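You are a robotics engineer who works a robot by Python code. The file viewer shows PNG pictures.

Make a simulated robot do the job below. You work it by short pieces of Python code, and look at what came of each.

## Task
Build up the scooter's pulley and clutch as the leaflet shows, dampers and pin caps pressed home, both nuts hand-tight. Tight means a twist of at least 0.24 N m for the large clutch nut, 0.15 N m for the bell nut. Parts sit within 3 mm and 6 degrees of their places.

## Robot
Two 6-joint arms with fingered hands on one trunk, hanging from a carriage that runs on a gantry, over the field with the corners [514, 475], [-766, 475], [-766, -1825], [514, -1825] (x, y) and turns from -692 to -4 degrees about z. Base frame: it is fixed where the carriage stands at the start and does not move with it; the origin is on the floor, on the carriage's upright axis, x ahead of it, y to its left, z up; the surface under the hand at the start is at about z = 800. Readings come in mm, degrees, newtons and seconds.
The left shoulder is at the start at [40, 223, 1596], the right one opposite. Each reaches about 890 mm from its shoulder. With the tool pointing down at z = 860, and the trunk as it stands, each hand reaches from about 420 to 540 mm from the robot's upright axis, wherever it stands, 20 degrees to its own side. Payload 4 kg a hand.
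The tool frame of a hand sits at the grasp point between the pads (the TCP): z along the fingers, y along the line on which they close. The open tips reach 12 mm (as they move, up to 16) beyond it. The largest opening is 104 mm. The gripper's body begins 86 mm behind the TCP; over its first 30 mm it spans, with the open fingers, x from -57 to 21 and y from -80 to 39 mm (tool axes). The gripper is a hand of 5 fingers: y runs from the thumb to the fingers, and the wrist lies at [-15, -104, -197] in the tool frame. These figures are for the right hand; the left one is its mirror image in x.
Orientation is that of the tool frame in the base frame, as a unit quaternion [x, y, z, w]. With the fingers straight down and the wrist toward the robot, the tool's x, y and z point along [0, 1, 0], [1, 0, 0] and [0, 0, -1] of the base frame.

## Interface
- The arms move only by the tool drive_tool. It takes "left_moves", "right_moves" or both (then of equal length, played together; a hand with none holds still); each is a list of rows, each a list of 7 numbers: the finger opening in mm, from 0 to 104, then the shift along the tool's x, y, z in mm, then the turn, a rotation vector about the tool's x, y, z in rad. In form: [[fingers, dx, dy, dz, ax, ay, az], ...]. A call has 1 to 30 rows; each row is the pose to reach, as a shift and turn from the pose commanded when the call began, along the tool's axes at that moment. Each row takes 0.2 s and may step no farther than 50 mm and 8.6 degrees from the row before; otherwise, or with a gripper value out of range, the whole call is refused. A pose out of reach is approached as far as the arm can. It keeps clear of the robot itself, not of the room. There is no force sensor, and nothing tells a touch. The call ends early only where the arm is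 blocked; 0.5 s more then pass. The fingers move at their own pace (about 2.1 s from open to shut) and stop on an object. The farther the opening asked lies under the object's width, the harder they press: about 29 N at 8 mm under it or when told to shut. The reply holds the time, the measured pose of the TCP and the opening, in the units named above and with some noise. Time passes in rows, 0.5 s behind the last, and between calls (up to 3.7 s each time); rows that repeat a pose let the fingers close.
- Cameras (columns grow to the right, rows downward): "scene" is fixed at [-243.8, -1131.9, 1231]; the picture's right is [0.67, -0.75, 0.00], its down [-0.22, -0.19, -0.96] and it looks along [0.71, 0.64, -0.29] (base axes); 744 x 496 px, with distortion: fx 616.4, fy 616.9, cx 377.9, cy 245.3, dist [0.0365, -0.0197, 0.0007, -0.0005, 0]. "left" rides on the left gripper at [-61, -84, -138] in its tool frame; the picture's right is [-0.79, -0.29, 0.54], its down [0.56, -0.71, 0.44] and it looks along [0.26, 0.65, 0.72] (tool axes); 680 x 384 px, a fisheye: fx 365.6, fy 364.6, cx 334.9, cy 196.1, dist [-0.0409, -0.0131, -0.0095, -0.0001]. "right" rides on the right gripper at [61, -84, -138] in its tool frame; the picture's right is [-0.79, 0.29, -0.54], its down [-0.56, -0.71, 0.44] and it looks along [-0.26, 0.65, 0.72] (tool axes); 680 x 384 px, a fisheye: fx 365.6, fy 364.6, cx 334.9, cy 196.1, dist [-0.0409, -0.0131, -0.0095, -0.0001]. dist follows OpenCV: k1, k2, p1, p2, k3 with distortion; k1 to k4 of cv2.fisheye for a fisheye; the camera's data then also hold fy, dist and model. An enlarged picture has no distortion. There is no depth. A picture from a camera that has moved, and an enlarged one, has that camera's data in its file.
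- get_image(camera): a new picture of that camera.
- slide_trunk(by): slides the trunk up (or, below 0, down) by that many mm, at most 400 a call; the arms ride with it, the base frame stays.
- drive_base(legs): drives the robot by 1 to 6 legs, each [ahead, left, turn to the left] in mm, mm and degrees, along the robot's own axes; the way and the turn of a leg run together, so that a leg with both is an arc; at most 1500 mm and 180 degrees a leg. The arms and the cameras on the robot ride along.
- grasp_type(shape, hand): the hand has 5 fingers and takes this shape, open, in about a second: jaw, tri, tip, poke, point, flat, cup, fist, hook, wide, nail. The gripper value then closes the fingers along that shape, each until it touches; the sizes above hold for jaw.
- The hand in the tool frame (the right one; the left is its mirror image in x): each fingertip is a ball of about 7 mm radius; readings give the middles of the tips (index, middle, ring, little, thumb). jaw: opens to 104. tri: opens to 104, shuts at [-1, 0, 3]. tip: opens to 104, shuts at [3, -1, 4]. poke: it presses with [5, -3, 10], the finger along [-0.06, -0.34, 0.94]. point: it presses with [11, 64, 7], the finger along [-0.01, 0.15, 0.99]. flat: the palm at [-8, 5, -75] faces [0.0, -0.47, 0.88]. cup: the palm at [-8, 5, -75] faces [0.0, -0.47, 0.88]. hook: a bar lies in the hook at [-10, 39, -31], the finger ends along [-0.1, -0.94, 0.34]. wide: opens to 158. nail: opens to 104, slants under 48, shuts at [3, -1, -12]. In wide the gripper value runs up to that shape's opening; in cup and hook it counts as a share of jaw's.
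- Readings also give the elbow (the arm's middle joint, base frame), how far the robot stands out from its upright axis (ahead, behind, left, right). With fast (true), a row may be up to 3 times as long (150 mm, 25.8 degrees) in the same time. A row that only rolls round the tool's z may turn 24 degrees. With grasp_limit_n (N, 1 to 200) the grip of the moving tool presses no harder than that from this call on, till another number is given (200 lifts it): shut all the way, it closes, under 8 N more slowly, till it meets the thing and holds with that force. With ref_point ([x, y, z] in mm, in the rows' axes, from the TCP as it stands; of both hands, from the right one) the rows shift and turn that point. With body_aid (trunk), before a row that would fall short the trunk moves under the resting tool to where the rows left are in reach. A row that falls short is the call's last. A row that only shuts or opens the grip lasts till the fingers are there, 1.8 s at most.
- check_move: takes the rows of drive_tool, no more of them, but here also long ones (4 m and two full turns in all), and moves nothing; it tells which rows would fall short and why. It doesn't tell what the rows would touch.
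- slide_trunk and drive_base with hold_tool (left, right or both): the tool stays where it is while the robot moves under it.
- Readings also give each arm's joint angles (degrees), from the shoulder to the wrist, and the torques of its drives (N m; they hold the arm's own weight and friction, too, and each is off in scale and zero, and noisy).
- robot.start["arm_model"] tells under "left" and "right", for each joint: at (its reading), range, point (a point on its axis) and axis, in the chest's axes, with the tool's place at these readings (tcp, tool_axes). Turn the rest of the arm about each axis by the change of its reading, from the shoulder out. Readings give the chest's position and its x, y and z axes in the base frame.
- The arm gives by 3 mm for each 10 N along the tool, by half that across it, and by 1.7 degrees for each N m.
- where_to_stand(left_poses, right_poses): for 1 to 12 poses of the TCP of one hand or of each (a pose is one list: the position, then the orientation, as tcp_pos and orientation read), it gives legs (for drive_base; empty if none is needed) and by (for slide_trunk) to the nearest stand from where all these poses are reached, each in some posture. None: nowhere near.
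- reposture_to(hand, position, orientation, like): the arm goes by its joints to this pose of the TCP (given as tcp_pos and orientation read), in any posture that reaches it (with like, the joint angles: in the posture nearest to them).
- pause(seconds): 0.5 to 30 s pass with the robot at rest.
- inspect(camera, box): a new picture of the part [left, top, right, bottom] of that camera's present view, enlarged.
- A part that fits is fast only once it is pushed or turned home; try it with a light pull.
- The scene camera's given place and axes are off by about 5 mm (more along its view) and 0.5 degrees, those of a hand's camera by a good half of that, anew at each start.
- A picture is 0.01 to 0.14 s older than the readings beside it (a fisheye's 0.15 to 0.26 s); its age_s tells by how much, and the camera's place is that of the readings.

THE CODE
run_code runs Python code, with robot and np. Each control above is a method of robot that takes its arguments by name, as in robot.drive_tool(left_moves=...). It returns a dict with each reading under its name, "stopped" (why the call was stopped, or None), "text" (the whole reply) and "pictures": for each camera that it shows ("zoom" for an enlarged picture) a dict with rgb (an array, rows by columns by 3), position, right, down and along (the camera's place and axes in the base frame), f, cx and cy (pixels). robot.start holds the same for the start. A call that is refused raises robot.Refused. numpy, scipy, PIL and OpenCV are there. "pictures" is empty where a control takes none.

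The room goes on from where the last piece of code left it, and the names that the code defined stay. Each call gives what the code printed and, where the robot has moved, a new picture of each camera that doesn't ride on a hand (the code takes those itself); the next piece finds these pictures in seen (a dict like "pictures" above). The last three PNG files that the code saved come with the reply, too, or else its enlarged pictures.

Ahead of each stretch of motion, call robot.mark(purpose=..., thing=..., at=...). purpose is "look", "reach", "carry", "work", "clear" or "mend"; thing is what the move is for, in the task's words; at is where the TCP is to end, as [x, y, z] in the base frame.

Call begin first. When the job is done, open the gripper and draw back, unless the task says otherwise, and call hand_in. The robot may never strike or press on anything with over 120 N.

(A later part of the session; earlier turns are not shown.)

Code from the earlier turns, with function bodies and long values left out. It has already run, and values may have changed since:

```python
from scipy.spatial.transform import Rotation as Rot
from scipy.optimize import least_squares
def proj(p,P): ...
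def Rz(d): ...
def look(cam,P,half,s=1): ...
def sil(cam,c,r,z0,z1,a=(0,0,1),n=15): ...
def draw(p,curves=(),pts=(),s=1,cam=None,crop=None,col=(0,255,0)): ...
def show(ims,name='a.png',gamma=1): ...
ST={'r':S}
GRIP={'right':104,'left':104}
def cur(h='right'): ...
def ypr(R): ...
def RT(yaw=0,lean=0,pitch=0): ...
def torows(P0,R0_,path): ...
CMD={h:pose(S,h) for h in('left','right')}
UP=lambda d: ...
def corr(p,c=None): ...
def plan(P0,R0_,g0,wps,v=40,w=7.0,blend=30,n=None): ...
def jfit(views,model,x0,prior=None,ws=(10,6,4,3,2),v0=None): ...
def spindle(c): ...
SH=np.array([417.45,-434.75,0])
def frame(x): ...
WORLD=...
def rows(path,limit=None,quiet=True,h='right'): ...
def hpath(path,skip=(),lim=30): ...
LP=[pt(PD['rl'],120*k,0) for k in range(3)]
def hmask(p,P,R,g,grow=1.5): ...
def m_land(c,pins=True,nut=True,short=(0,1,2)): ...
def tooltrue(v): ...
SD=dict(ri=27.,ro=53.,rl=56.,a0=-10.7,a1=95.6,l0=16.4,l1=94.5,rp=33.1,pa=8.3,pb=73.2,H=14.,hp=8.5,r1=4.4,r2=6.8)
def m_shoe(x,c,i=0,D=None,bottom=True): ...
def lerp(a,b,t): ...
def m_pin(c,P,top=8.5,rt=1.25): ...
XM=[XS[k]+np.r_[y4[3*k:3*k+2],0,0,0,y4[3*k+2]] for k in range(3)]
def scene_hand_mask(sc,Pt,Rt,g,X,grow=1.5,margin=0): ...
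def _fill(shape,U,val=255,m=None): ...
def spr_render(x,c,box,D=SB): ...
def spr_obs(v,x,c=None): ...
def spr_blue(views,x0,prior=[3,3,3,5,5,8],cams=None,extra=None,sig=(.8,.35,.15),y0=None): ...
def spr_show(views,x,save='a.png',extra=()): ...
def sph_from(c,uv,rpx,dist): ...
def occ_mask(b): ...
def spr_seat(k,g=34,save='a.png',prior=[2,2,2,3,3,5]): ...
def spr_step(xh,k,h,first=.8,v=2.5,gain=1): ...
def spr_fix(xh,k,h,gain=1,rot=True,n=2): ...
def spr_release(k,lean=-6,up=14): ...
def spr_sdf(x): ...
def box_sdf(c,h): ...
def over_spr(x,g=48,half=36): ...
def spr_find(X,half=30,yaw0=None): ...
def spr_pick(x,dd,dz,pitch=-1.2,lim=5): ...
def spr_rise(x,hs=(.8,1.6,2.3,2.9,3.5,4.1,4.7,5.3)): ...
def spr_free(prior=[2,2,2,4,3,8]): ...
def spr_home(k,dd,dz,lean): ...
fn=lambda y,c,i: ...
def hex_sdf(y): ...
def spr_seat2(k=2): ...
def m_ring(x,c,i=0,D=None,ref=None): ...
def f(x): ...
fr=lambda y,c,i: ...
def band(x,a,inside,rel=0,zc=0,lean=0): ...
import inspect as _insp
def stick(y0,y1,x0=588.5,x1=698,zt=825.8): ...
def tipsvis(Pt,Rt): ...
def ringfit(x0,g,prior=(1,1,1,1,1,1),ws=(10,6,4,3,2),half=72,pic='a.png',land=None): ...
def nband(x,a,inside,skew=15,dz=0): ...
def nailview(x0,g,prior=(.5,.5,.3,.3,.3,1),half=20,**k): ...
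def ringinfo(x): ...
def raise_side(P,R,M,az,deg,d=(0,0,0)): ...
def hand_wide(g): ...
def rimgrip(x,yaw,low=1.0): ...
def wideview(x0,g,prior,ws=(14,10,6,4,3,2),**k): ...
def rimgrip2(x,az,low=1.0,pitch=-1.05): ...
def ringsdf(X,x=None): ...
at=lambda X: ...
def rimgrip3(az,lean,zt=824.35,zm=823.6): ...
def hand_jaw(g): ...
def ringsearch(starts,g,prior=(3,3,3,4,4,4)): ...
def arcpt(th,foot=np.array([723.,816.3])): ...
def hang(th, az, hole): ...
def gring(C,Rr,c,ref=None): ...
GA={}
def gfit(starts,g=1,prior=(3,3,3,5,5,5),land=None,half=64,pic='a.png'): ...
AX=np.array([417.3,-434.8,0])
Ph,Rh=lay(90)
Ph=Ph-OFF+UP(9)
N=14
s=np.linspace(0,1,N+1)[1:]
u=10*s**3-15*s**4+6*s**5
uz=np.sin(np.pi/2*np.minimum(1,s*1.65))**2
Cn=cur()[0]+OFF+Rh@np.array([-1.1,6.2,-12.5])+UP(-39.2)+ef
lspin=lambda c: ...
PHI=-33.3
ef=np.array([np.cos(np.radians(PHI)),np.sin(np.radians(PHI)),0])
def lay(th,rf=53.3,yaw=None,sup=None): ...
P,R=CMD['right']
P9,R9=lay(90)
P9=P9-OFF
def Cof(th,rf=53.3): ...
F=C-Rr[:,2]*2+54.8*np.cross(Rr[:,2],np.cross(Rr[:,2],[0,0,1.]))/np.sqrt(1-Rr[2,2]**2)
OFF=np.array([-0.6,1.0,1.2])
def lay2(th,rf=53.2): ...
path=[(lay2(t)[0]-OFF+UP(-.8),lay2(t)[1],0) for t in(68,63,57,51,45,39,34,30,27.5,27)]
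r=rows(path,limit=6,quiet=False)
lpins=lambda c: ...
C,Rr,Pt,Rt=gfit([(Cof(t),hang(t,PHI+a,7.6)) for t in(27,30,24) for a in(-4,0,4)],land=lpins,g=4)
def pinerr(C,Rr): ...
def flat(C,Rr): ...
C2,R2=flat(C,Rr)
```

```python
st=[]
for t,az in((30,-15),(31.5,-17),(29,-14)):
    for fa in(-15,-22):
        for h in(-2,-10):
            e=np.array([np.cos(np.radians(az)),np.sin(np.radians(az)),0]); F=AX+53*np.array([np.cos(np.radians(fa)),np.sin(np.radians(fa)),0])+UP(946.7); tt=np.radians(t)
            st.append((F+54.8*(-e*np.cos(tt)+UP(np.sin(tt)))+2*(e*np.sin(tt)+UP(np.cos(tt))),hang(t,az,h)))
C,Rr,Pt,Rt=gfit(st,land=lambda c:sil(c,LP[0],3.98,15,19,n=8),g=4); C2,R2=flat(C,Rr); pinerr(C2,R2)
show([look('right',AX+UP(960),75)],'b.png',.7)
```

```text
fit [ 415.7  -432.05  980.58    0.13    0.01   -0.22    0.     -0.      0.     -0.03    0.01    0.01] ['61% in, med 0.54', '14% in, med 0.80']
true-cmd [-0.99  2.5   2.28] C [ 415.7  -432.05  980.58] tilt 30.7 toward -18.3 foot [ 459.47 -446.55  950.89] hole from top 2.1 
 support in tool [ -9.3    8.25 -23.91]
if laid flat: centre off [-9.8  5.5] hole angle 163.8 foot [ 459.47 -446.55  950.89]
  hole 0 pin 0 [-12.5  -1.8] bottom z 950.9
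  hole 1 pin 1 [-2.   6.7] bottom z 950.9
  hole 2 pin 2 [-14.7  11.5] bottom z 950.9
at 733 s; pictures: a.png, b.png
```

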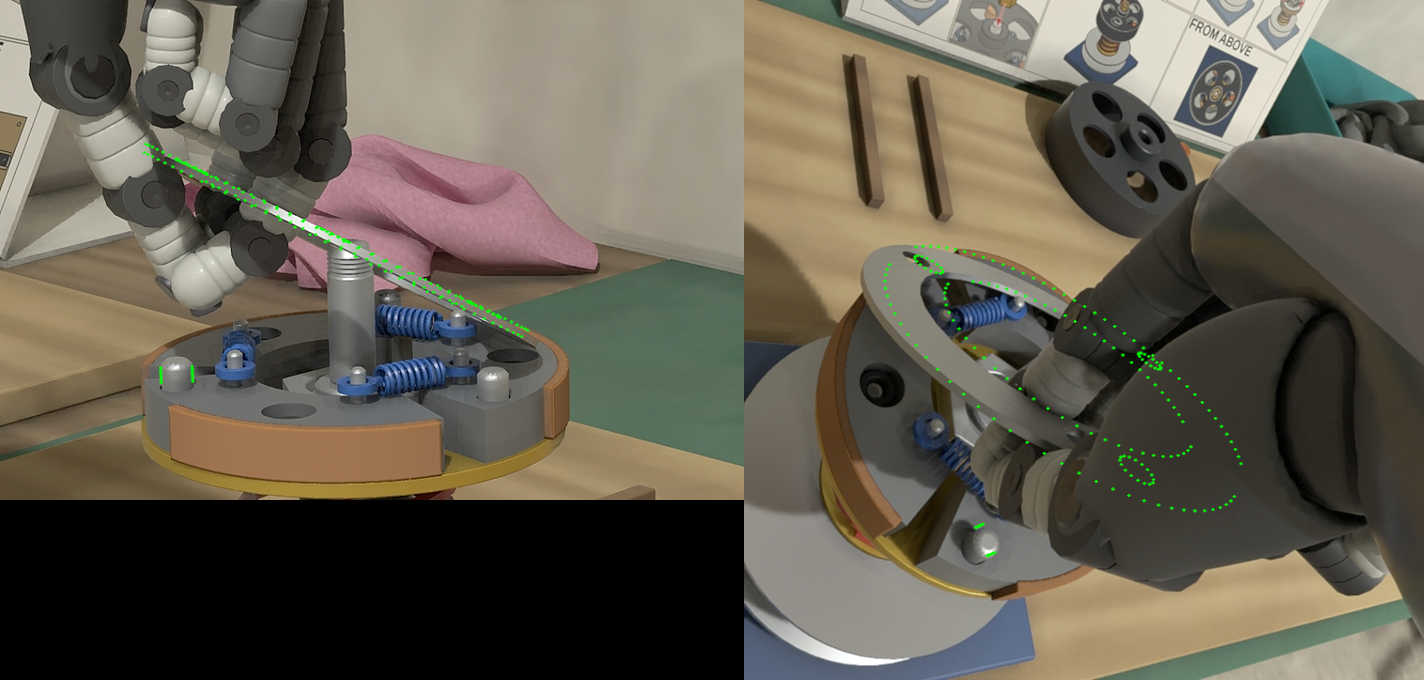

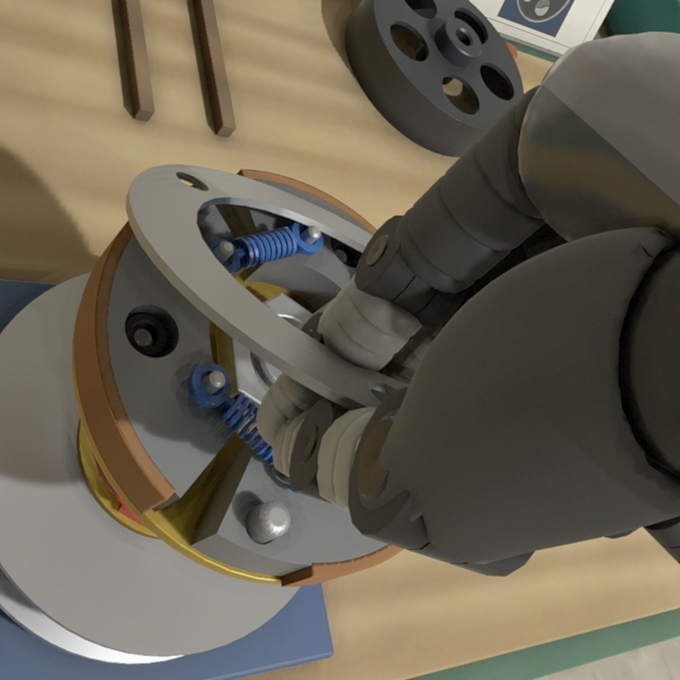

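```python
hb=look('right',AX+UP(960),75); hb['vp']=np.zeros(6); ch=corr(hb); sc=look('scene',AX+UP(972),64); cs=corr(sc)
out_=np.array([(128,205),(135,182),(160,166),(200,167),(260,185),(330,215),(142,238),(174,277),(224,318),(284,357),(342,386)],float)
in_=np.array([(197,222),(200,235),(215,262),(250,298),(300,335),(205,204),(230,199)],float); holes=np.array([(192,181),(381,392)],float)
C0,R0r=C.copy(),Rr.copy(); rv=lambda v:Rot.from_rotvec(np.radians(v)).as_matrix(); tt=np.linspace(0,2*np.pi,720)
def f(x):
    Cx=x[:3]; Rx_=rv(x[3:])@R0r; ci=lambda r_:proj(ch,Cx+r_*(np.outer(np.cos(tt),Rx_[:,0])+np.outer(np.sin(tt),Rx_[:,1])))
    o=[np.min(np.linalg.norm(ci(54.8)[None]-out_[:,None],axis=2),1),np.min(np.linalg.norm(ci(39.2)[None]-in_[:,None],axis=2),1)]
    H=proj(ch,np.array([Cx+47.04*(np.cos(t)*Rx_[:,0]+np.sin(t)*Rx_[:,1]) for t in np.radians([240,0])])); o.append((H-holes).ravel()*.7)
    A=Rx_[:,2]; o.append([(cs['position']-Cx)@A/15,(Cx[2]-2*A[2]-54.8*np.sqrt(1-A[2]**2)-946.7)*1.5,((Cx-A)-(C0-R0r[:,2]))@R0r[:,2]*2]); return np.concatenate(o)
s=least_squares(f,np.r_[C0,0,0,0],diff_step=None,x_scale=1); print(s.x,np.round(s.fun,1))
C,Rr,Pt,Rt=gfit([(s.x[:3],rv(s.x[3:])@R0r)],land=lambda c:sil(c,LP[0],3.98,15,19,n=8),g=4,prior=(1.5,1.5,1.5,2,2,2)); C2,R2=flat(C,Rr); pinerr(C2,R2)
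```

```text
[ 419.59 -427.76  977.34   -6.66    4.83   -8.5 ] [ 0.6  3.2  1.7  2.2  0.5  1.5  0.7  1.5  0.9  2.3  5.5  2.   1.1  1.8  3.7  4.9  0.8  0.2  1.1  1.4  1.5 -0.6 -3.3 -1.9 -3.2]
fit [ 418.7  -427.21  978.24    0.64   -0.6     0.07    0.     -0.      0.01    0.26    0.08   -0.36] ['50% in, med 0.71', '33% in, med 0.44']
true-cmd [-0.87  2.77  2.56] C [ 418.7  -427.21  978.24] tilt 32.1 toward -18.6 foot [ 461.67 -441.69  947.4 ] hole from top -6.1 
 support in tool [ -3.44   8.73 -22.12]
if laid flat: centre off [-7.6 10.6] hole angle 155.2 foot [ 461.67 -441.69  947.4 ]
  hole 0 pin 0 [-7.8  9.9] bottom z 947.4
  hole 1 pin 1 [-6.7 10.7] bottom z 947.4
  hole 2 pin 2 [-7.9 11.2] bottom z 947.4
at 733 s; pictures: a.png
```

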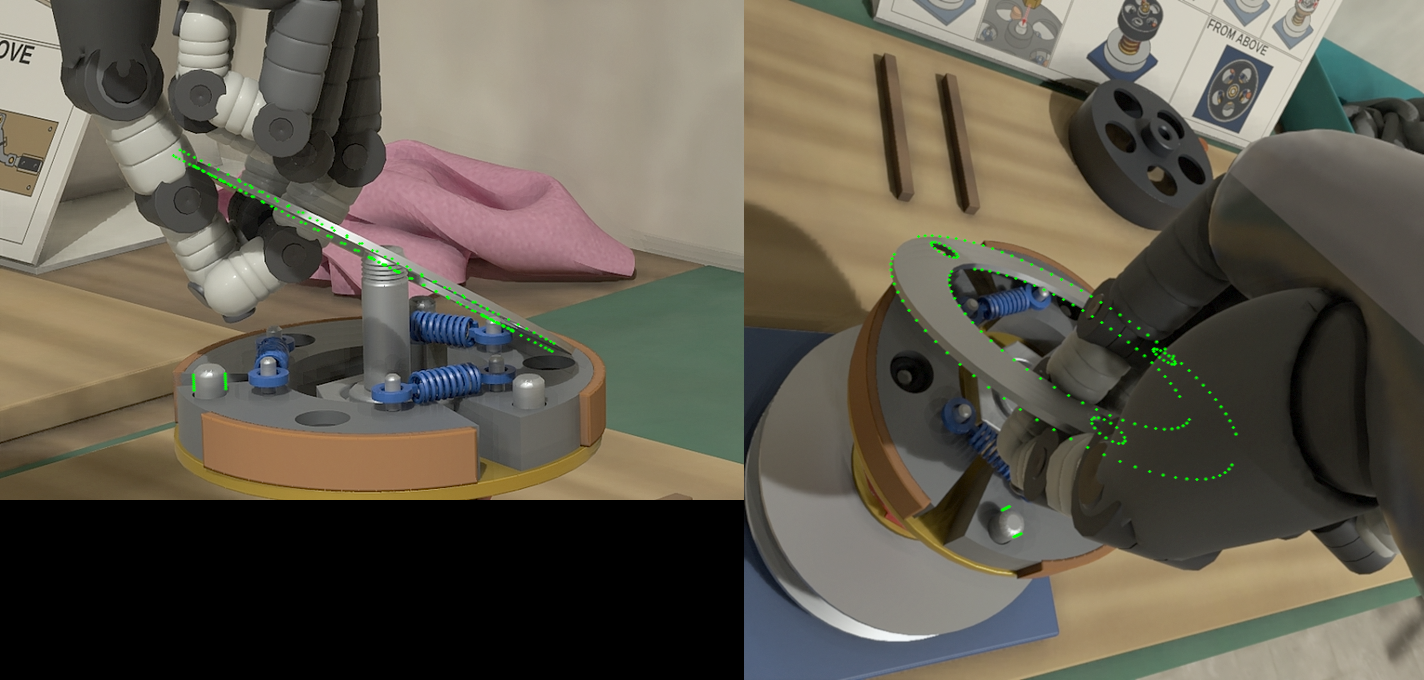

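```python
def lshoe(c):
    o=[]
    for k in range(3):
        x=XM[k]; o+=m_shoe(x,c,0,dict(SD,ref=x),bottom=False)[1:6]; pt=frame(x)[2]
        for a in(SD['pa'],SD['pb']): o+=m_pin(c,pt(SD['rp'],a))
        o+=sil(c,LP[k],3.98,15,19,n=8)
    return o if np.linalg.norm(c['position']-SH-UP(950))<500 else []
C,Rr,Pt,Rt=gfit([(C+Rr[:,2]*d,Rr) for d in(0,2)],land=lshoe,g=4,prior=(3,3,3,3,3,3)); C2,R2=flat(C,Rr); pinerr(C2,R2)
C,Rr,Pt,Rt=gfit([(C,Rr)],land=lshoe,g=4,prior=(3,3,3,3,3,3)); C2,R2=flat(C,Rr); pinerr(C2,R2)
```

```text
fit [ 417.95 -428.26  981.02   -0.6     0.04   -1.15   -0.      0.      0.01    1.22   -1.29    1.5 ] ['51% in, med 0.54', '34% in, med 0.47']
true-cmd [0.31 0.45 2.6 ] C [ 417.95 -428.26  981.02] tilt 32.3 toward -18.5 foot [ 460.86 -442.6   950.03] hole from top -5.9 
 support in tool [ -3.53   6.53 -24.96]
if laid flat: centre off [-8.4  9.6] hole angle 155.6 foot [ 460.86 -442.6   950.03]
  hole 0 pin 0 [-8.8  8.6] bottom z 950.0
  hole 1 pin 1 [-7.2  9.7] bottom z 950.0
  hole 2 pin 2 [-8.9 10.5] bottom z 950.0
fit [ 418.21 -428.42  980.68   -0.7     0.5    -0.97   -0.      0.      0.01    1.37   -1.23    1.42] ['52% in, med 0.50', '35% in, med 0.52']
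true-cmd [0.28 0.45 2.69] C [ 418.21 -428.42  980.68] tilt 32.3 toward -18.5 foot [ 461.1  -442.79  949.68] hole from top -5.8 
 support in tool [ -3.48   6.86 -24.56]
if laid flat: centre off [-8.2  9.4] hole angle 155.7 foot [ 461.1  -442.79  949.68]
  hole 0 pin 0 [-8.5  8.4] bottom z 949.7
  hole 1 pin 1 [-6.9  9.5] bottom z 949.7
  hole 2 pin 2 [-8.7 10.4] bottom z 949.7
at 733 s; pictures: a.png
```

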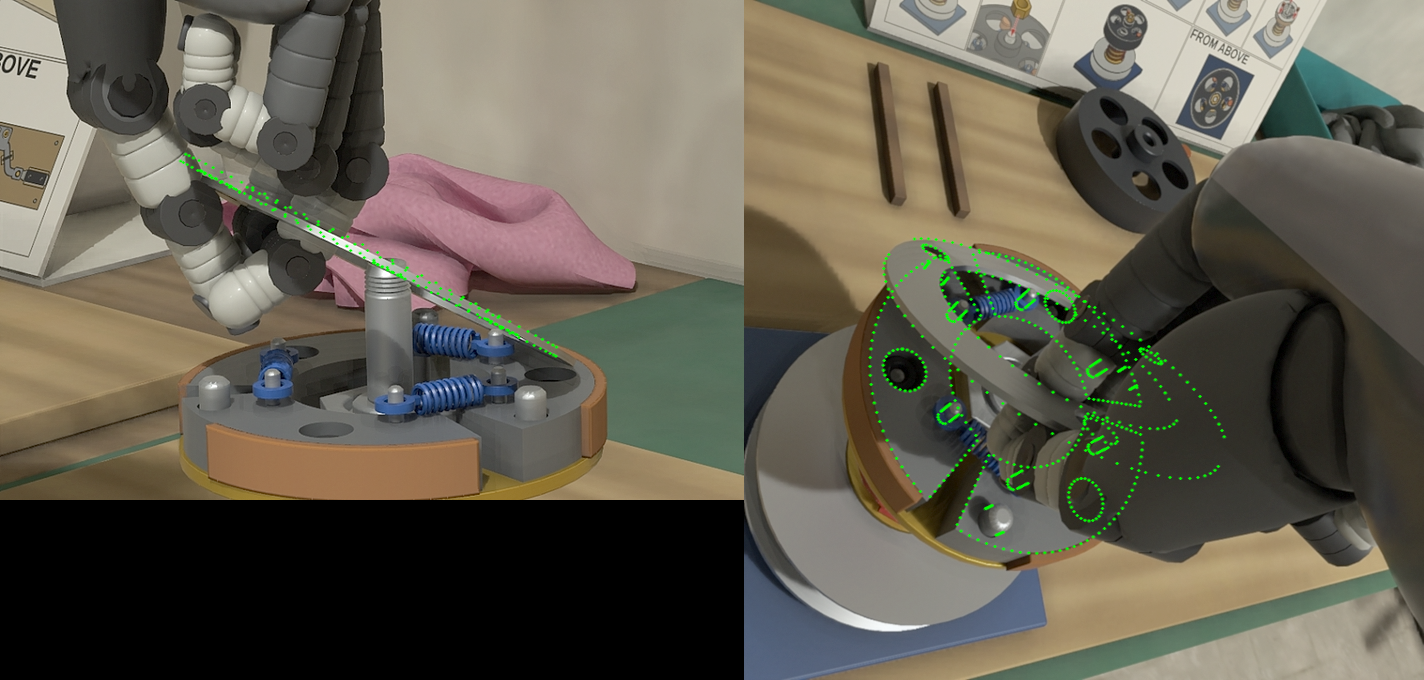

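```python
OFF=np.array([0.2,0.6,2.3]); P,R=CMD['right']; Ptrue=P+OFF; print(Ptrue,np.linalg.norm((Ptrue-AX)[:2]))
ex=R[:,0]
for back in(0,2,4):
    for dz in(-4,-9):
        print(back,dz,[hpath([(Ptrue-ef*back+UP(dz)-ex*1.5,R,g)],skip=('ring','plate','pins'),lim=6) for g in(8,14,20)])
```

```text
[ 382.57 -410.86  975.84] 42.179007256262594
0 -4 [{'spindle': 3.2}, {'spindle': 1.1}, {'spindle': -1.6}]
0 -9 [{'spindle': 2.4, 's0': 1.7, 'b2': 1.2}, {'spindle': 0.3, 's0': 3.2, 'b2': 1.4}, {'spindle': -2.4, 's0': 4.2, 'b2': 2.6}]
2 -4 [{'spindle': 5.1}, {'spindle': 2.6}, {'spindle': 0.4}]
2 -9 [{'spindle': 4.1, 's0': 1.4, 'b2': 1.3}, {'spindle': 2.1, 's0': 2.2, 'b2': 1.1}, {'spindle': -0.4, 's0': 3.4, 'b2': 1.7}]
4 -4 [{}, {'spindle': 4.5}, {'spindle': 2.2}]
4 -9 [{'spindle': 5.8, 's0': 1.4, 'b2': 1.3}, {'spindle': 3.7, 's0': 1.5, 'b2': 1.4}, {'spindle': 1.5, 's0': 2.8, 'b2': 1.2}]
at 733 s; pictures: none, as the robot has not moved
```

```python
P2=P-ef*1.5+UP(-8)-ex*2
r=rows([lerp((P,R,0),(P2,R,0),s)[:2]+(g_,) for s,g_ in((.15,4),(.4,8),(.7,12),(.92,12),(1,12),(1,12))],quiet=False); print(np.array(r['right_fingertips'])[[0,1,4]].ravel())
show([look('scene',AX+UP(962),60),look('right',AX+UP(960),75)],'a.png',.7)
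```

```text
t=734.4  [ 381.1 -410.2  967. ] ypr [-32.61  -0.06  -0.1 ] | -cmd [1.06 2.13 1.46] [-0.1  -0.06 -0.05] w 11.1 q [-20  -4   0 116 -24 -65  34] cz 1471.5
[  6.4  13.    4.5 -10.3  14.2   3.9   0.3 -13.6   2.6]
at 734 s; pictures: scene, a.png
```

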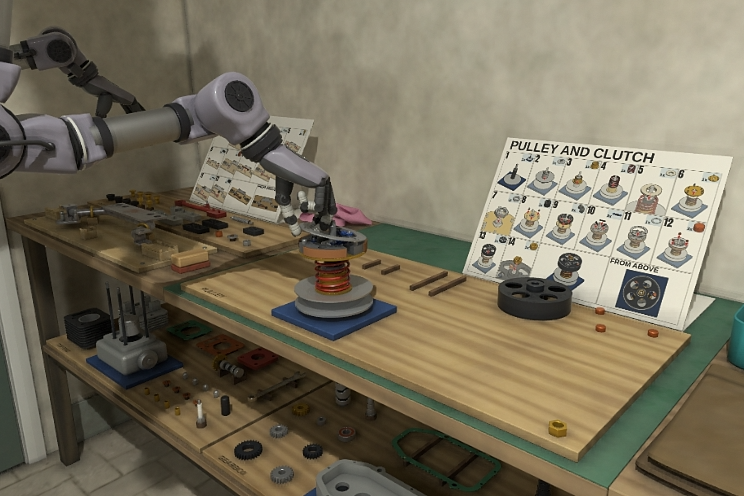

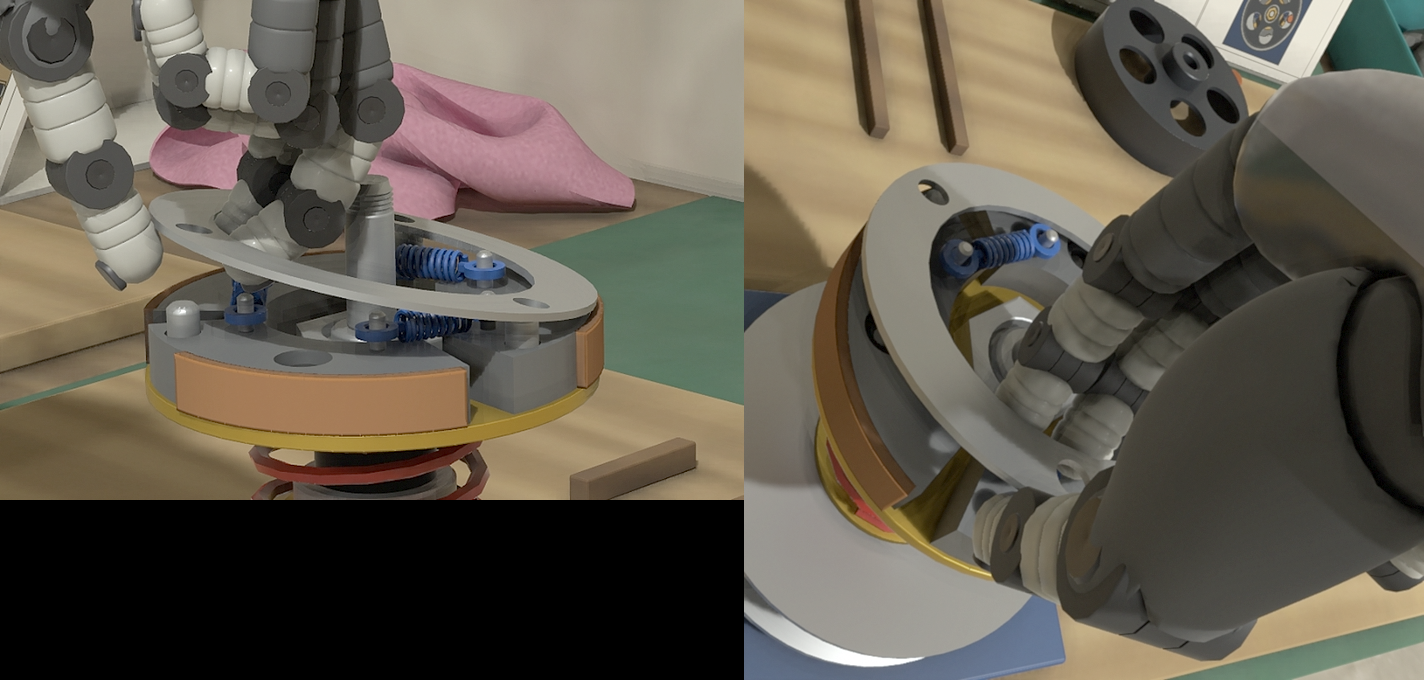

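```python
print(CMD['right'][0],ypr(CMD['right'][1]),GRIP, ef, PHI)
st=[(Cof(th),hang(th,az,h)) for th in (12,14) for az in (-33,-25) for h in (0,8)]
C,Rr,Pt,Rt=gfit(st,g=12,land=lshoe)
C2,R2=flat(C,Rr); pinerr(C,Rr); pinerr(C2,R2)
TT=tipsvis(Pt,Rt); print(TT)
```

```text
[ 380.04 -412.33  965.54] [-32.57   0.     0.  ] {'right': 12, 'left': 104} [ 0.84 -0.55  0.  ] -33.3
fit [ 419.17 -434.62  961.26   -0.06   -0.2    -0.39    0.      0.01    0.      0.38    0.22    2.32] ['65% in, med 0.17', '29% in, med 0.40']
true-cmd [-0.08  0.12 -0.03] C [ 419.17 -434.62  961.26] tilt 13.5 toward -25.7 foot [ 466.76 -457.53  946.53] hole from top 3.9 
 support in tool [-2.32  7.07 -3.87]
if laid flat: centre off [0.1 1. ] hole angle 158.2 foot [ 466.76 -457.53  946.53]
  hole 0 pin 0 [ 1.4 -3.1] bottom z 970.3
  hole 1 pin 1 [4.1 1.1] bottom z 953.2
  hole 2 pin 2 [-0.9  3.2] bottom z 954.5
  hole 0 pin 0 [-1.1 -1.9] bottom z 946.5
  hole 1 pin 1 [3.4 1.4] bottom z 946.5
  hole 2 pin 2 [-1.7  3.7] bottom z 946.5
[[ 394.36 -413.93  963.3 ]
 [ 386.27 -428.59  963.91]
 [ 359.96 -430.18 1023.89]
 [ 348.86 -441.69 1030.97]
 [ 368.72 -404.55  965.03]]
at 734 s; pictures: a.png
```

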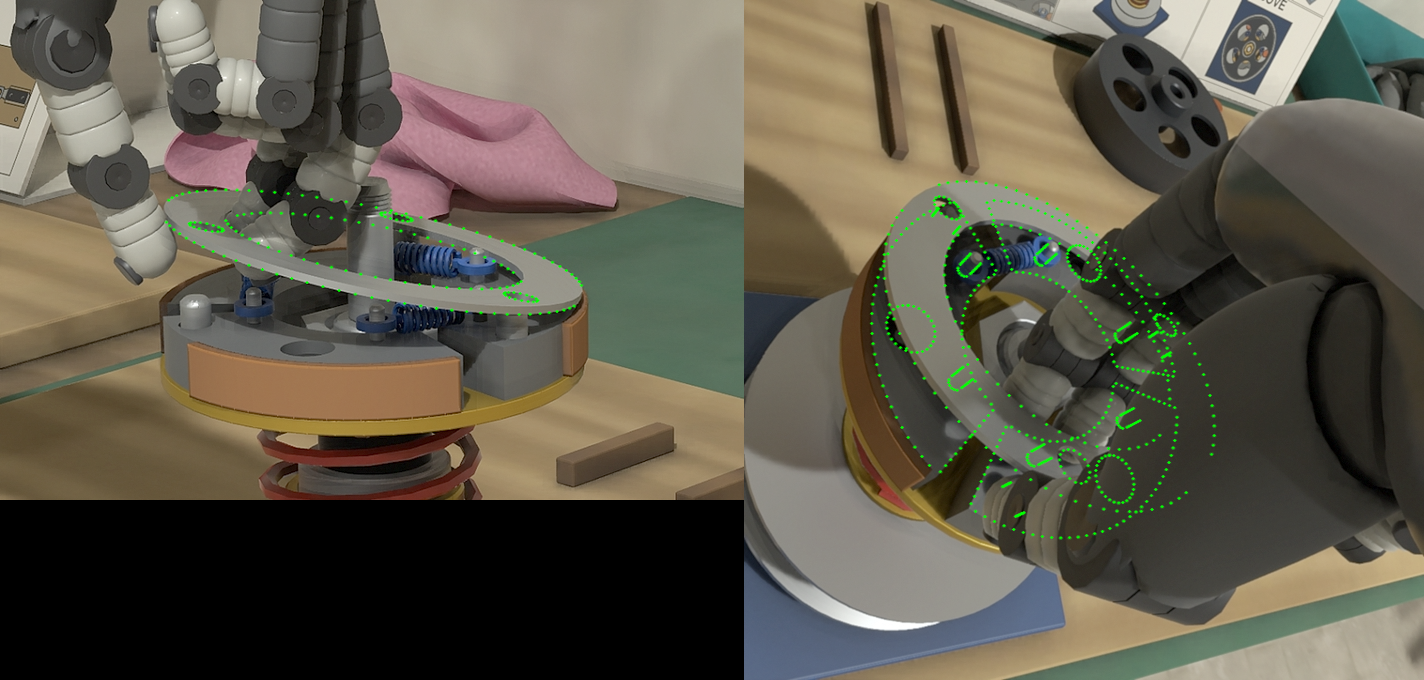

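```python
z1=look('scene',LP[1]*[1,1,0]+UP(952),16); z2=look('right',LP[2]*[1,1,0]+UP(952),18); z3=look('scene',np.array([380,-414,965.]),28)
print(LP)
mdl=lambda c:gring(C,Rr,c,(C,Rr))+lpins(c)
GA.clear(); a=draw(z1,mdl(corr(z1))); GA.clear(); b=draw(z2,mdl(corr(z2)))
show([z1,a],'a.png',.75); show([z2,b],'b.png',.75); show(z3,'c.png',1)
```

```text
[array([ 374.81, -414.4 ,  932.6 ]), array([ 420.72, -481.71,  932.68]), array([ 456.06, -408.3 ,  932.54])]
at 734 s; pictures: a.png, b.png, c.png
```

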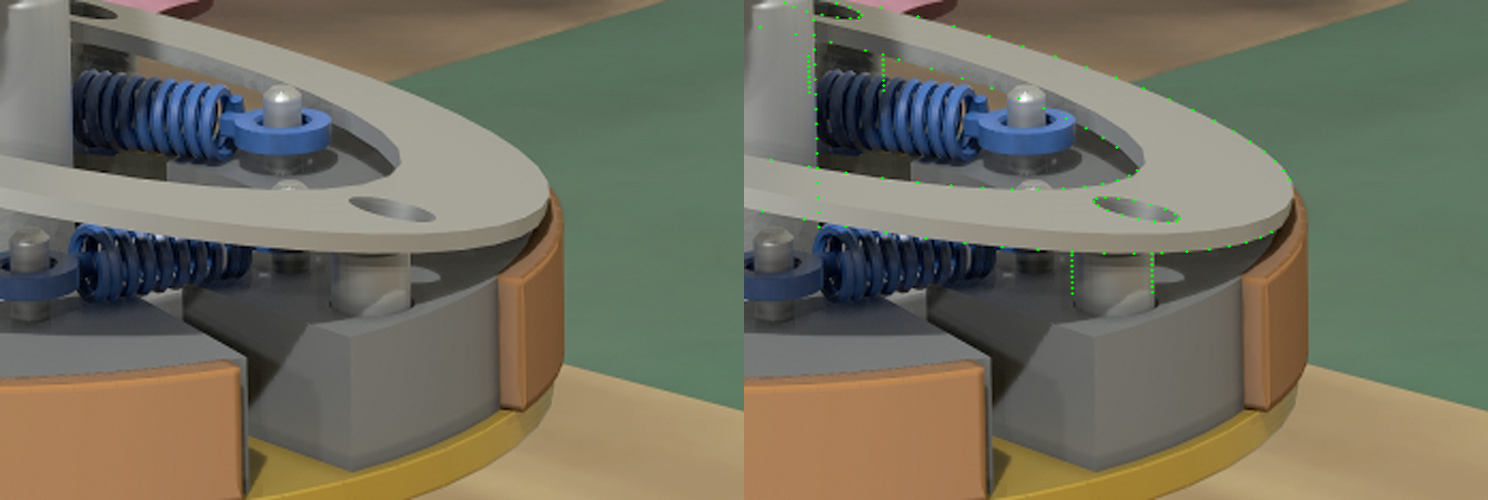

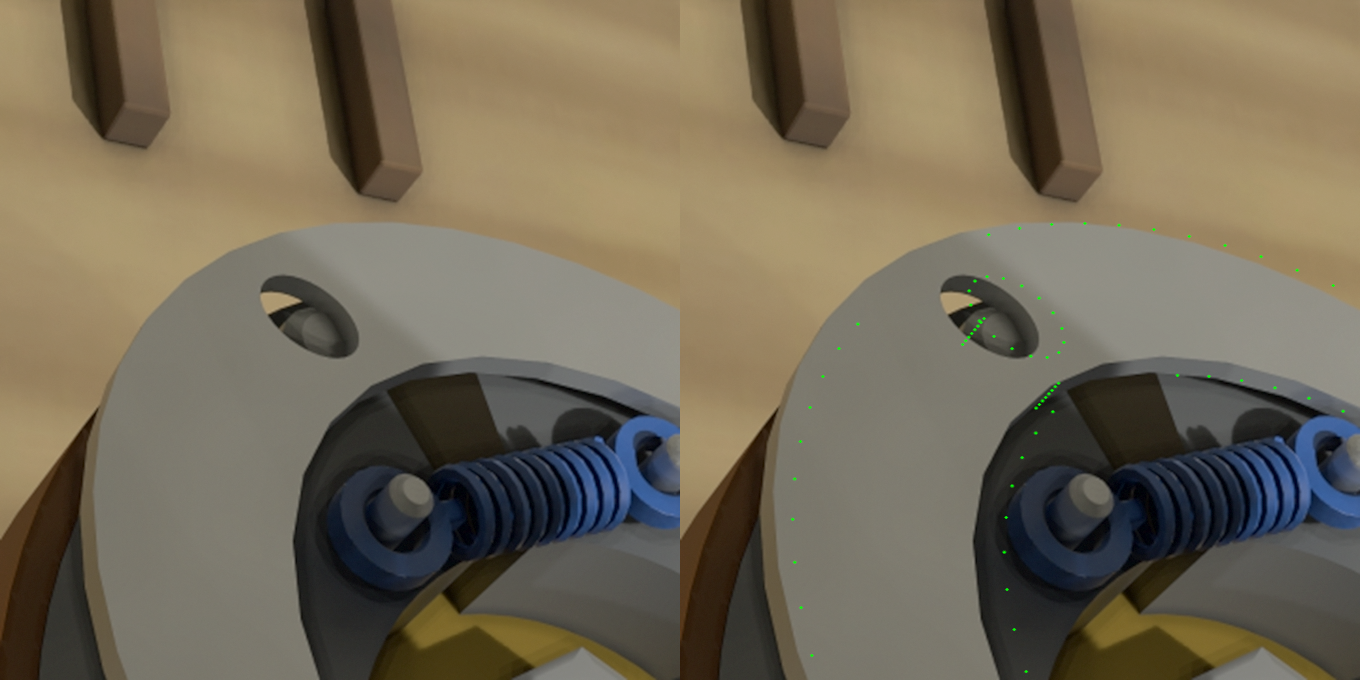

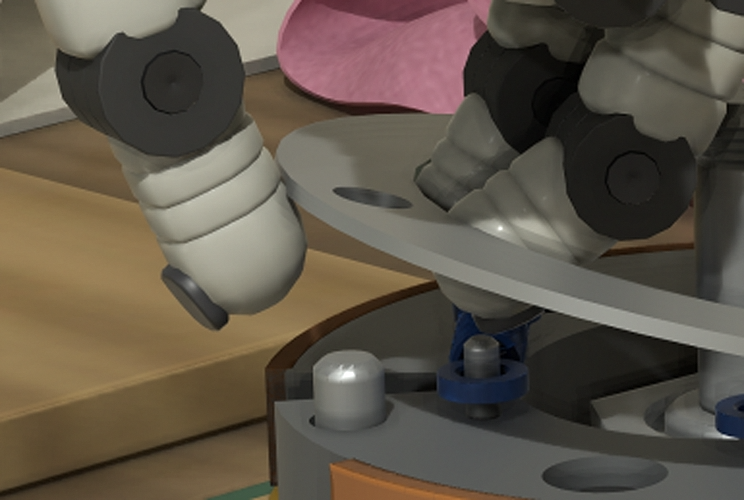

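```python
def lvis(c):
    o=[]
    if np.linalg.norm(c['position']-SH-UP(950))>500: return lpins(c)
    for k in range(3):
        x=XM[k]; pt=frame(x)[2]
        for a in(SD['pa'],SD['pb']): o+=m_pin(c,pt(SD['rp'],a))
    return o+m_land(c)
def ringnow(C,Rr,g,land=lvis,prior=(2,2,1,2,2,3),half=64,ws=(12,8,5,3,2)):
    sc=look('scene',C,half); b=look('right',C,half+30); b['vp']=np.zeros(6); P,R=cur()
    b['mask']=hmask(b,P,R,g,1); sc['mask']=scene_hand_mask(sc,P+OFF,R,g,C,2,20); rv=lambda v:Rot.from_rotvec(np.radians(v)).as_matrix(); GA.clear(); C0,Rr0=C,Rr
    mdl=lambda x,c,i:gring(x[:3],rv(x[3:])@Rr0,c,(C0,Rr0))+land(c)
    x=jfit([sc,b],mdl,np.r_[C0,0,0,0],prior=prior,ws=ws); C=x[:3]; Rr=rv(x[3:])@Rr0; Pt,Rt=tooltrue(b); A=Rr[:,2]
    print('true-cmd',Pt-CMD['right'][0],'C',C,'tilt %.1f toward %.1f'%(np.degrees(np.arccos(A[2])),np.degrees(np.arctan2(A[1],A[0])))); pinerr(C,Rr)
    show([draw(v,mdl(x,corr(v),i)) for i,v in enumerate((sc,b))],'a.png',.9); return C,Rr,Pt,Rt
C,Rr,Pt,Rt=ringnow(C,Rr,12); flat(C,Rr);
```

```text
fit [ 419.25 -434.54  961.31   -0.04   -0.03    0.11    0.      0.01    0.      0.81    0.47    1.36] ['64% in, med 0.26', '25% in, med 0.43']
true-cmd [-0.6   0.47  0.7 ] C [ 419.25 -434.54  961.31] tilt 13.5 toward -25.5
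  hole 0 pin 0 [ 1.5 -3.1] bottom z 970.3
  hole 1 pin 1 [4.3 1.1] bottom z 953.3
  hole 2 pin 2 [-0.8  3.4] bottom z 954.5
if laid flat: centre off [0.2 1.1] hole angle 158.3 foot [ 466.95 -457.27  946.62]
at 734 s; pictures: a.png
```

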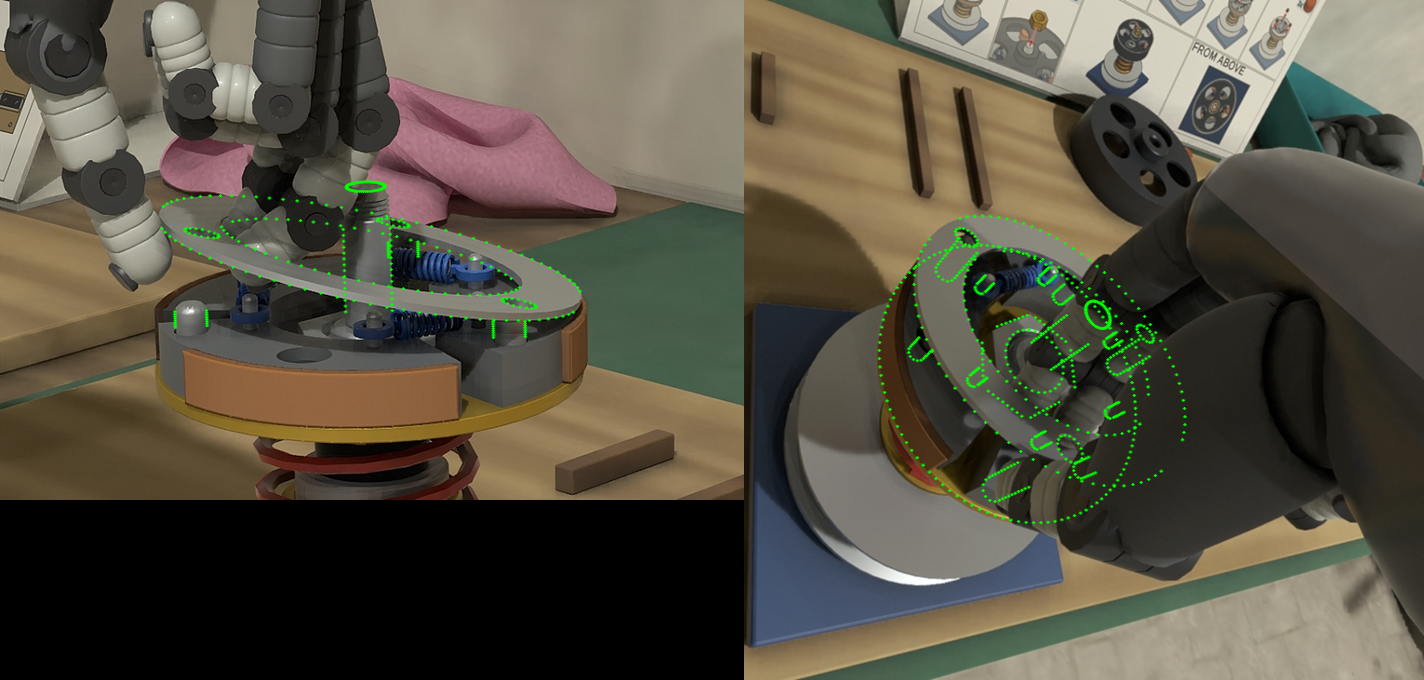

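```python
e0=np.array([np.cos(np.radians(-25.7)),np.sin(np.radians(-25.7)),0]); t0=np.cross([0,0,1.],e0)
P,R=CMD['right']; P1=P+2.3*t0-0.5*e0
robot.mark(purpose='carry',thing='retainer ring',at=[float(v) for v in P1])
r=rows([(P+(P1-P)*s,R,12) for s in(.5,1)],limit=6,quiet=False)
C,Rr,Pt,Rt=ringnow(C+1.1*t0,Rz(-1.3)@Rr,12); C2,R2=flat(C,Rr); pinerr(C2,R2)
```

```text
t=735.1  [ 381.1 -409.5  966.2] ypr [-32.61   0.05  -0.16] | -cmd [0.51 0.54 0.66] [-0.05 -0.16 -0.05] w 11.1 q [-20  -4   0 116 -24 -65  34] cz 1471.5
fit [ 419.05 -433.6   961.02   -0.64   -0.72    0.23   -0.      0.      0.      0.93    0.65    2.76] ['66% in, med 0.21', '25% in, med 0.51']
true-cmd [-0.91  0.3   1.07] C [ 419.05 -433.6   961.02] tilt 12.5 toward -25.5
  hole 0 pin 0 [ 1.5 -1.3] bottom z 969.3
  hole 1 pin 1 [3.3 1.9] bottom z 953.6
  hole 2 pin 2 [-0.4  3.6] bottom z 954.4
if laid flat: centre off [0.2 2. ] hole angle 157.2 foot [ 466.96 -456.4   947.19]
  hole 0 pin 0 [-0.7 -0.2] bottom z 947.2
  hole 1 pin 1 [2.7 2.2] bottom z 947.2
  hole 2 pin 2 [-1.1  3.9] bottom z 947.2
at 735 s; pictures: scene, a.png
```

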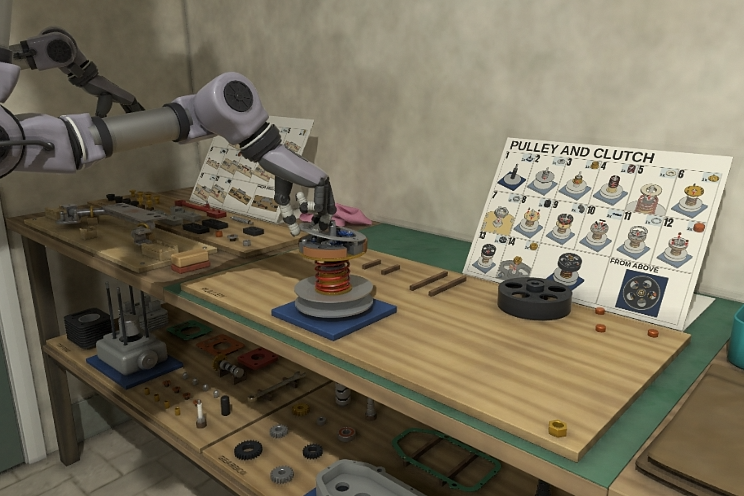

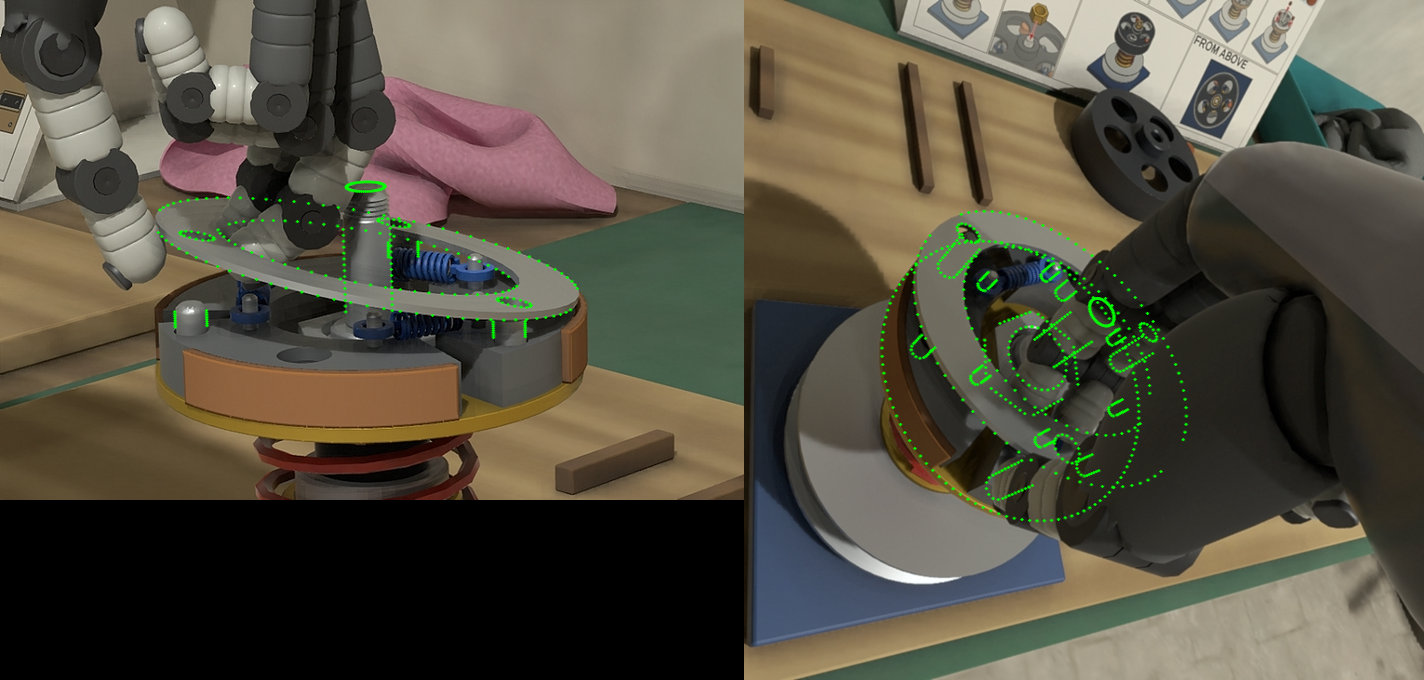

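```python
P,R=CMD['right']; P1=P-3*e0+UP(.5)
robot.mark(purpose='carry',thing='retainer ring',at=[float(v) for v in P1])
r=rows([(P+(P1-P)*s,R,12+11*s) for s in(.32,.66,1,1)],limit=6,quiet=False)
z=look('scene',AX+UP(950),62); b=look('right',AX+UP(950),80); show([z,b],'a.png',.9)
```

```text
t=736.1  [ 379.  -407.7  966.3] ypr [-32.61  -0.06  -0.1 ] | -cmd [1.12 1.04 0.26] [-0.1  -0.06 -0.05] w 20.4 q [-20  -5   0 117 -24 -64  34] cz 1471.5
at 736 s; pictures: scene, a.png
```

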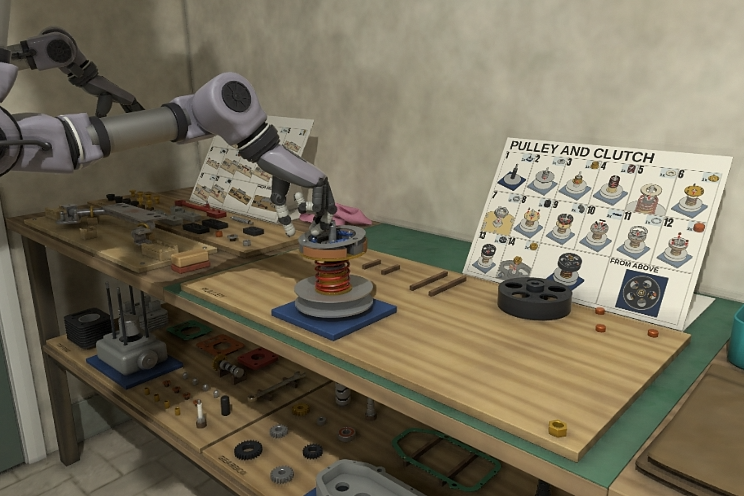

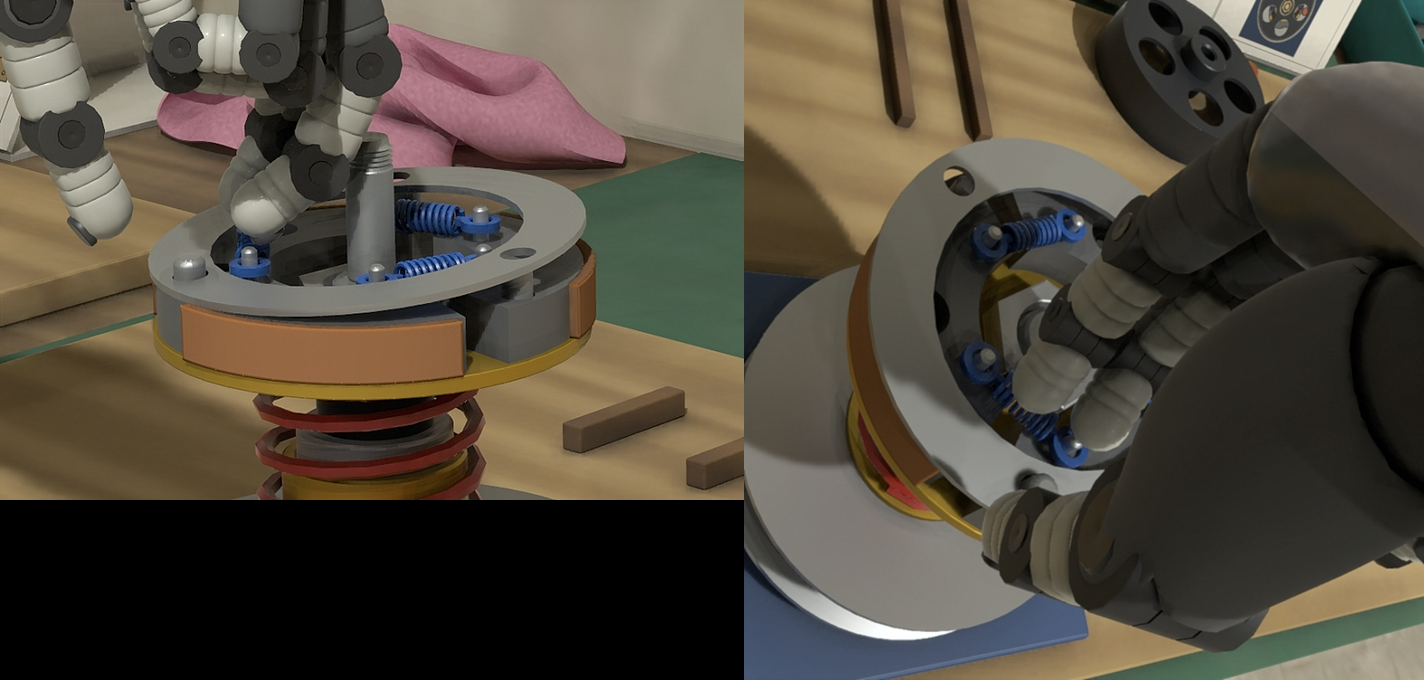

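```python
Rr=hang(5.3,154.3,-180+2.5); C=AX+UP(953.6)+1.8*t0
print(np.degrees(np.arctan2(Rr[1,0],Rr[0,0])))
C,Rr,Pt,Rt=ringnow(C,Rr,21,prior=(2,2,1,2,2,3),ws=(16,12,8,5,3,2)); flat(C,Rr);
```

```text
156.81072043953662
fit [ 418.09 -432.81  953.5    -0.13   -0.17    0.73    0.      0.01    0.      0.17    0.18    1.72] ['70% in, med 0.31', '26% in, med 0.55']
true-cmd [-0.09  0.46  0.04] C [ 418.09 -432.81  953.5 ] tilt 5.5 toward 154.5
  hole 0 pin 0 [ 0.2 -0.6] bottom z 947.0
  hole 1 pin 1 [3.6 2.2] bottom z 954.0
  hole 2 pin 2 [-0.6  4.1] bottom z 953.6
if laid flat: centre off [1.2 1.8] hole angle 157.5 foot [ 369.01 -409.45  946.25]
at 736 s; pictures: a.png
```

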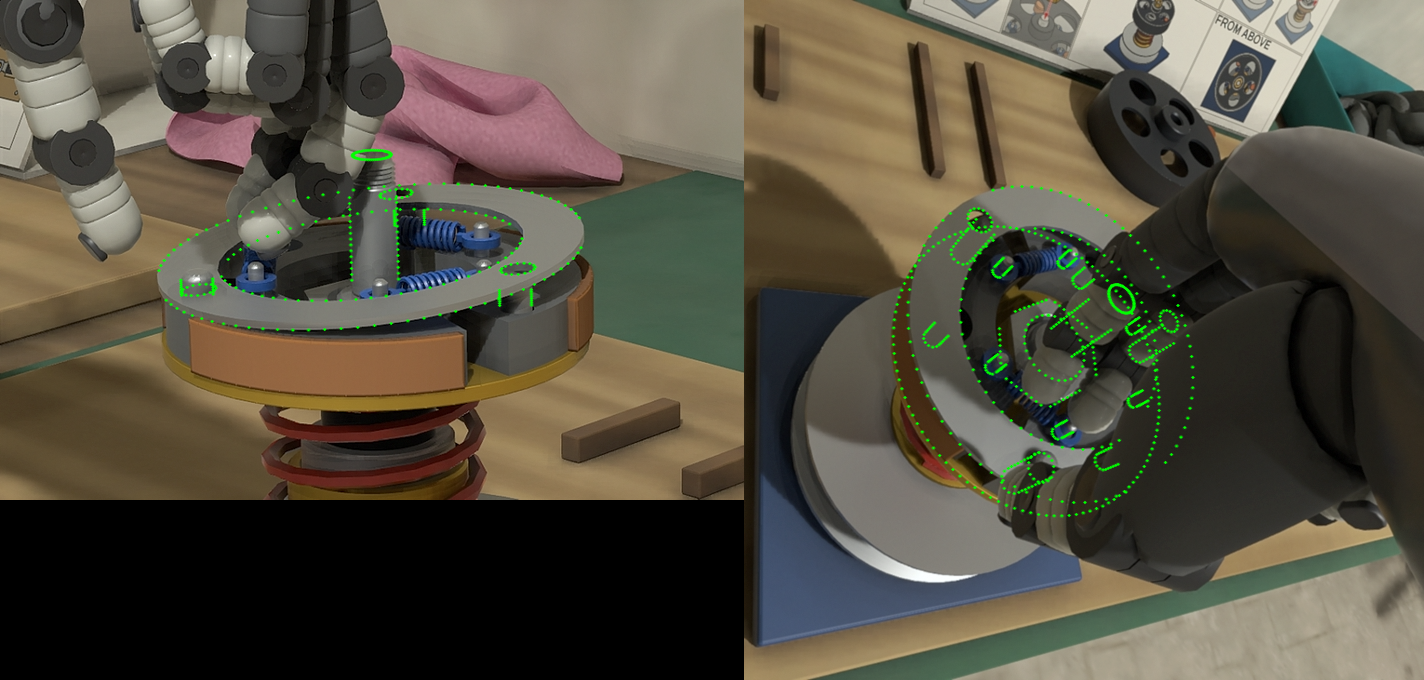

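```python
print(list(WORLD.keys())); 
T=np.array(ST['r']['right_fingertips']); T[:,2]-=2.2; print(T)
P,R=CMD['right']; OFF=np.array([0.0,0.5,0.3])
az=np.radians(45); er=np.array([np.cos(az),np.sin(az),0])
tcp=lambda rr,z:AX+er*rr+UP(z)-R@T[1]-OFF
A0=tcp(66.5,956); A1=tcp(60.5,956)
wps=[(P+UP(10),R,21,25),(P+UP(12)+t0*52+e0*12,R,21,30),(tcp(68,966),R,21,30),(A0,R,21,15)]
path=plan(P,R,21,wps,blend=20)
XR=np.array([C[0],C[1],C[2],0,0,157.5])
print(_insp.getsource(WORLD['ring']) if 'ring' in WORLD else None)
print(len(path),hpath(path,skip=('ring',)),hpath([(A1,R,21)],skip=('ring',)))
print(A0,A1); print(robot.check_move(right_moves=torows(P,R,path+[(A1,R,21)]))['text'][:200])
print((T@R.T+A1+OFF-AX)[[0,1,4]])
```

```text
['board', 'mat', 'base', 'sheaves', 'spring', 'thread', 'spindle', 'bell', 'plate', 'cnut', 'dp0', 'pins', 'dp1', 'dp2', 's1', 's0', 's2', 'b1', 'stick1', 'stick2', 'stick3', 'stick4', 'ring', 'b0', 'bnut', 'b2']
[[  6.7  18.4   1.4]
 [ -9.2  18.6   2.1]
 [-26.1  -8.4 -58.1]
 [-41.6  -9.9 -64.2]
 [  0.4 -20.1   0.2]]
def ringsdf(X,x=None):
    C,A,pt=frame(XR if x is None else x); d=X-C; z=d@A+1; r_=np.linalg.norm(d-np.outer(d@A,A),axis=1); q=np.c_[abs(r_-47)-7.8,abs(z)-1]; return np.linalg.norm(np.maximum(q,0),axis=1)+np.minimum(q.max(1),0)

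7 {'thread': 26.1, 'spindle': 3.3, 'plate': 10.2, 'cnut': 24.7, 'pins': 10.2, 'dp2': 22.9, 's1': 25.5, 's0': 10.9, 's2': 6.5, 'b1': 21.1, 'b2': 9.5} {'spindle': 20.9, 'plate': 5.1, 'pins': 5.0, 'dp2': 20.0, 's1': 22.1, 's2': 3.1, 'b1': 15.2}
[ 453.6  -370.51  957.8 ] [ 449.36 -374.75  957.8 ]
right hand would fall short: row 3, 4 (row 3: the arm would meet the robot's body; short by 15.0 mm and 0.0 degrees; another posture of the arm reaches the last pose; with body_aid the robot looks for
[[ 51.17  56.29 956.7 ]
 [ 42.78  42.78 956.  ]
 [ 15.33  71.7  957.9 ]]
at 736 s; pictures: scene
```

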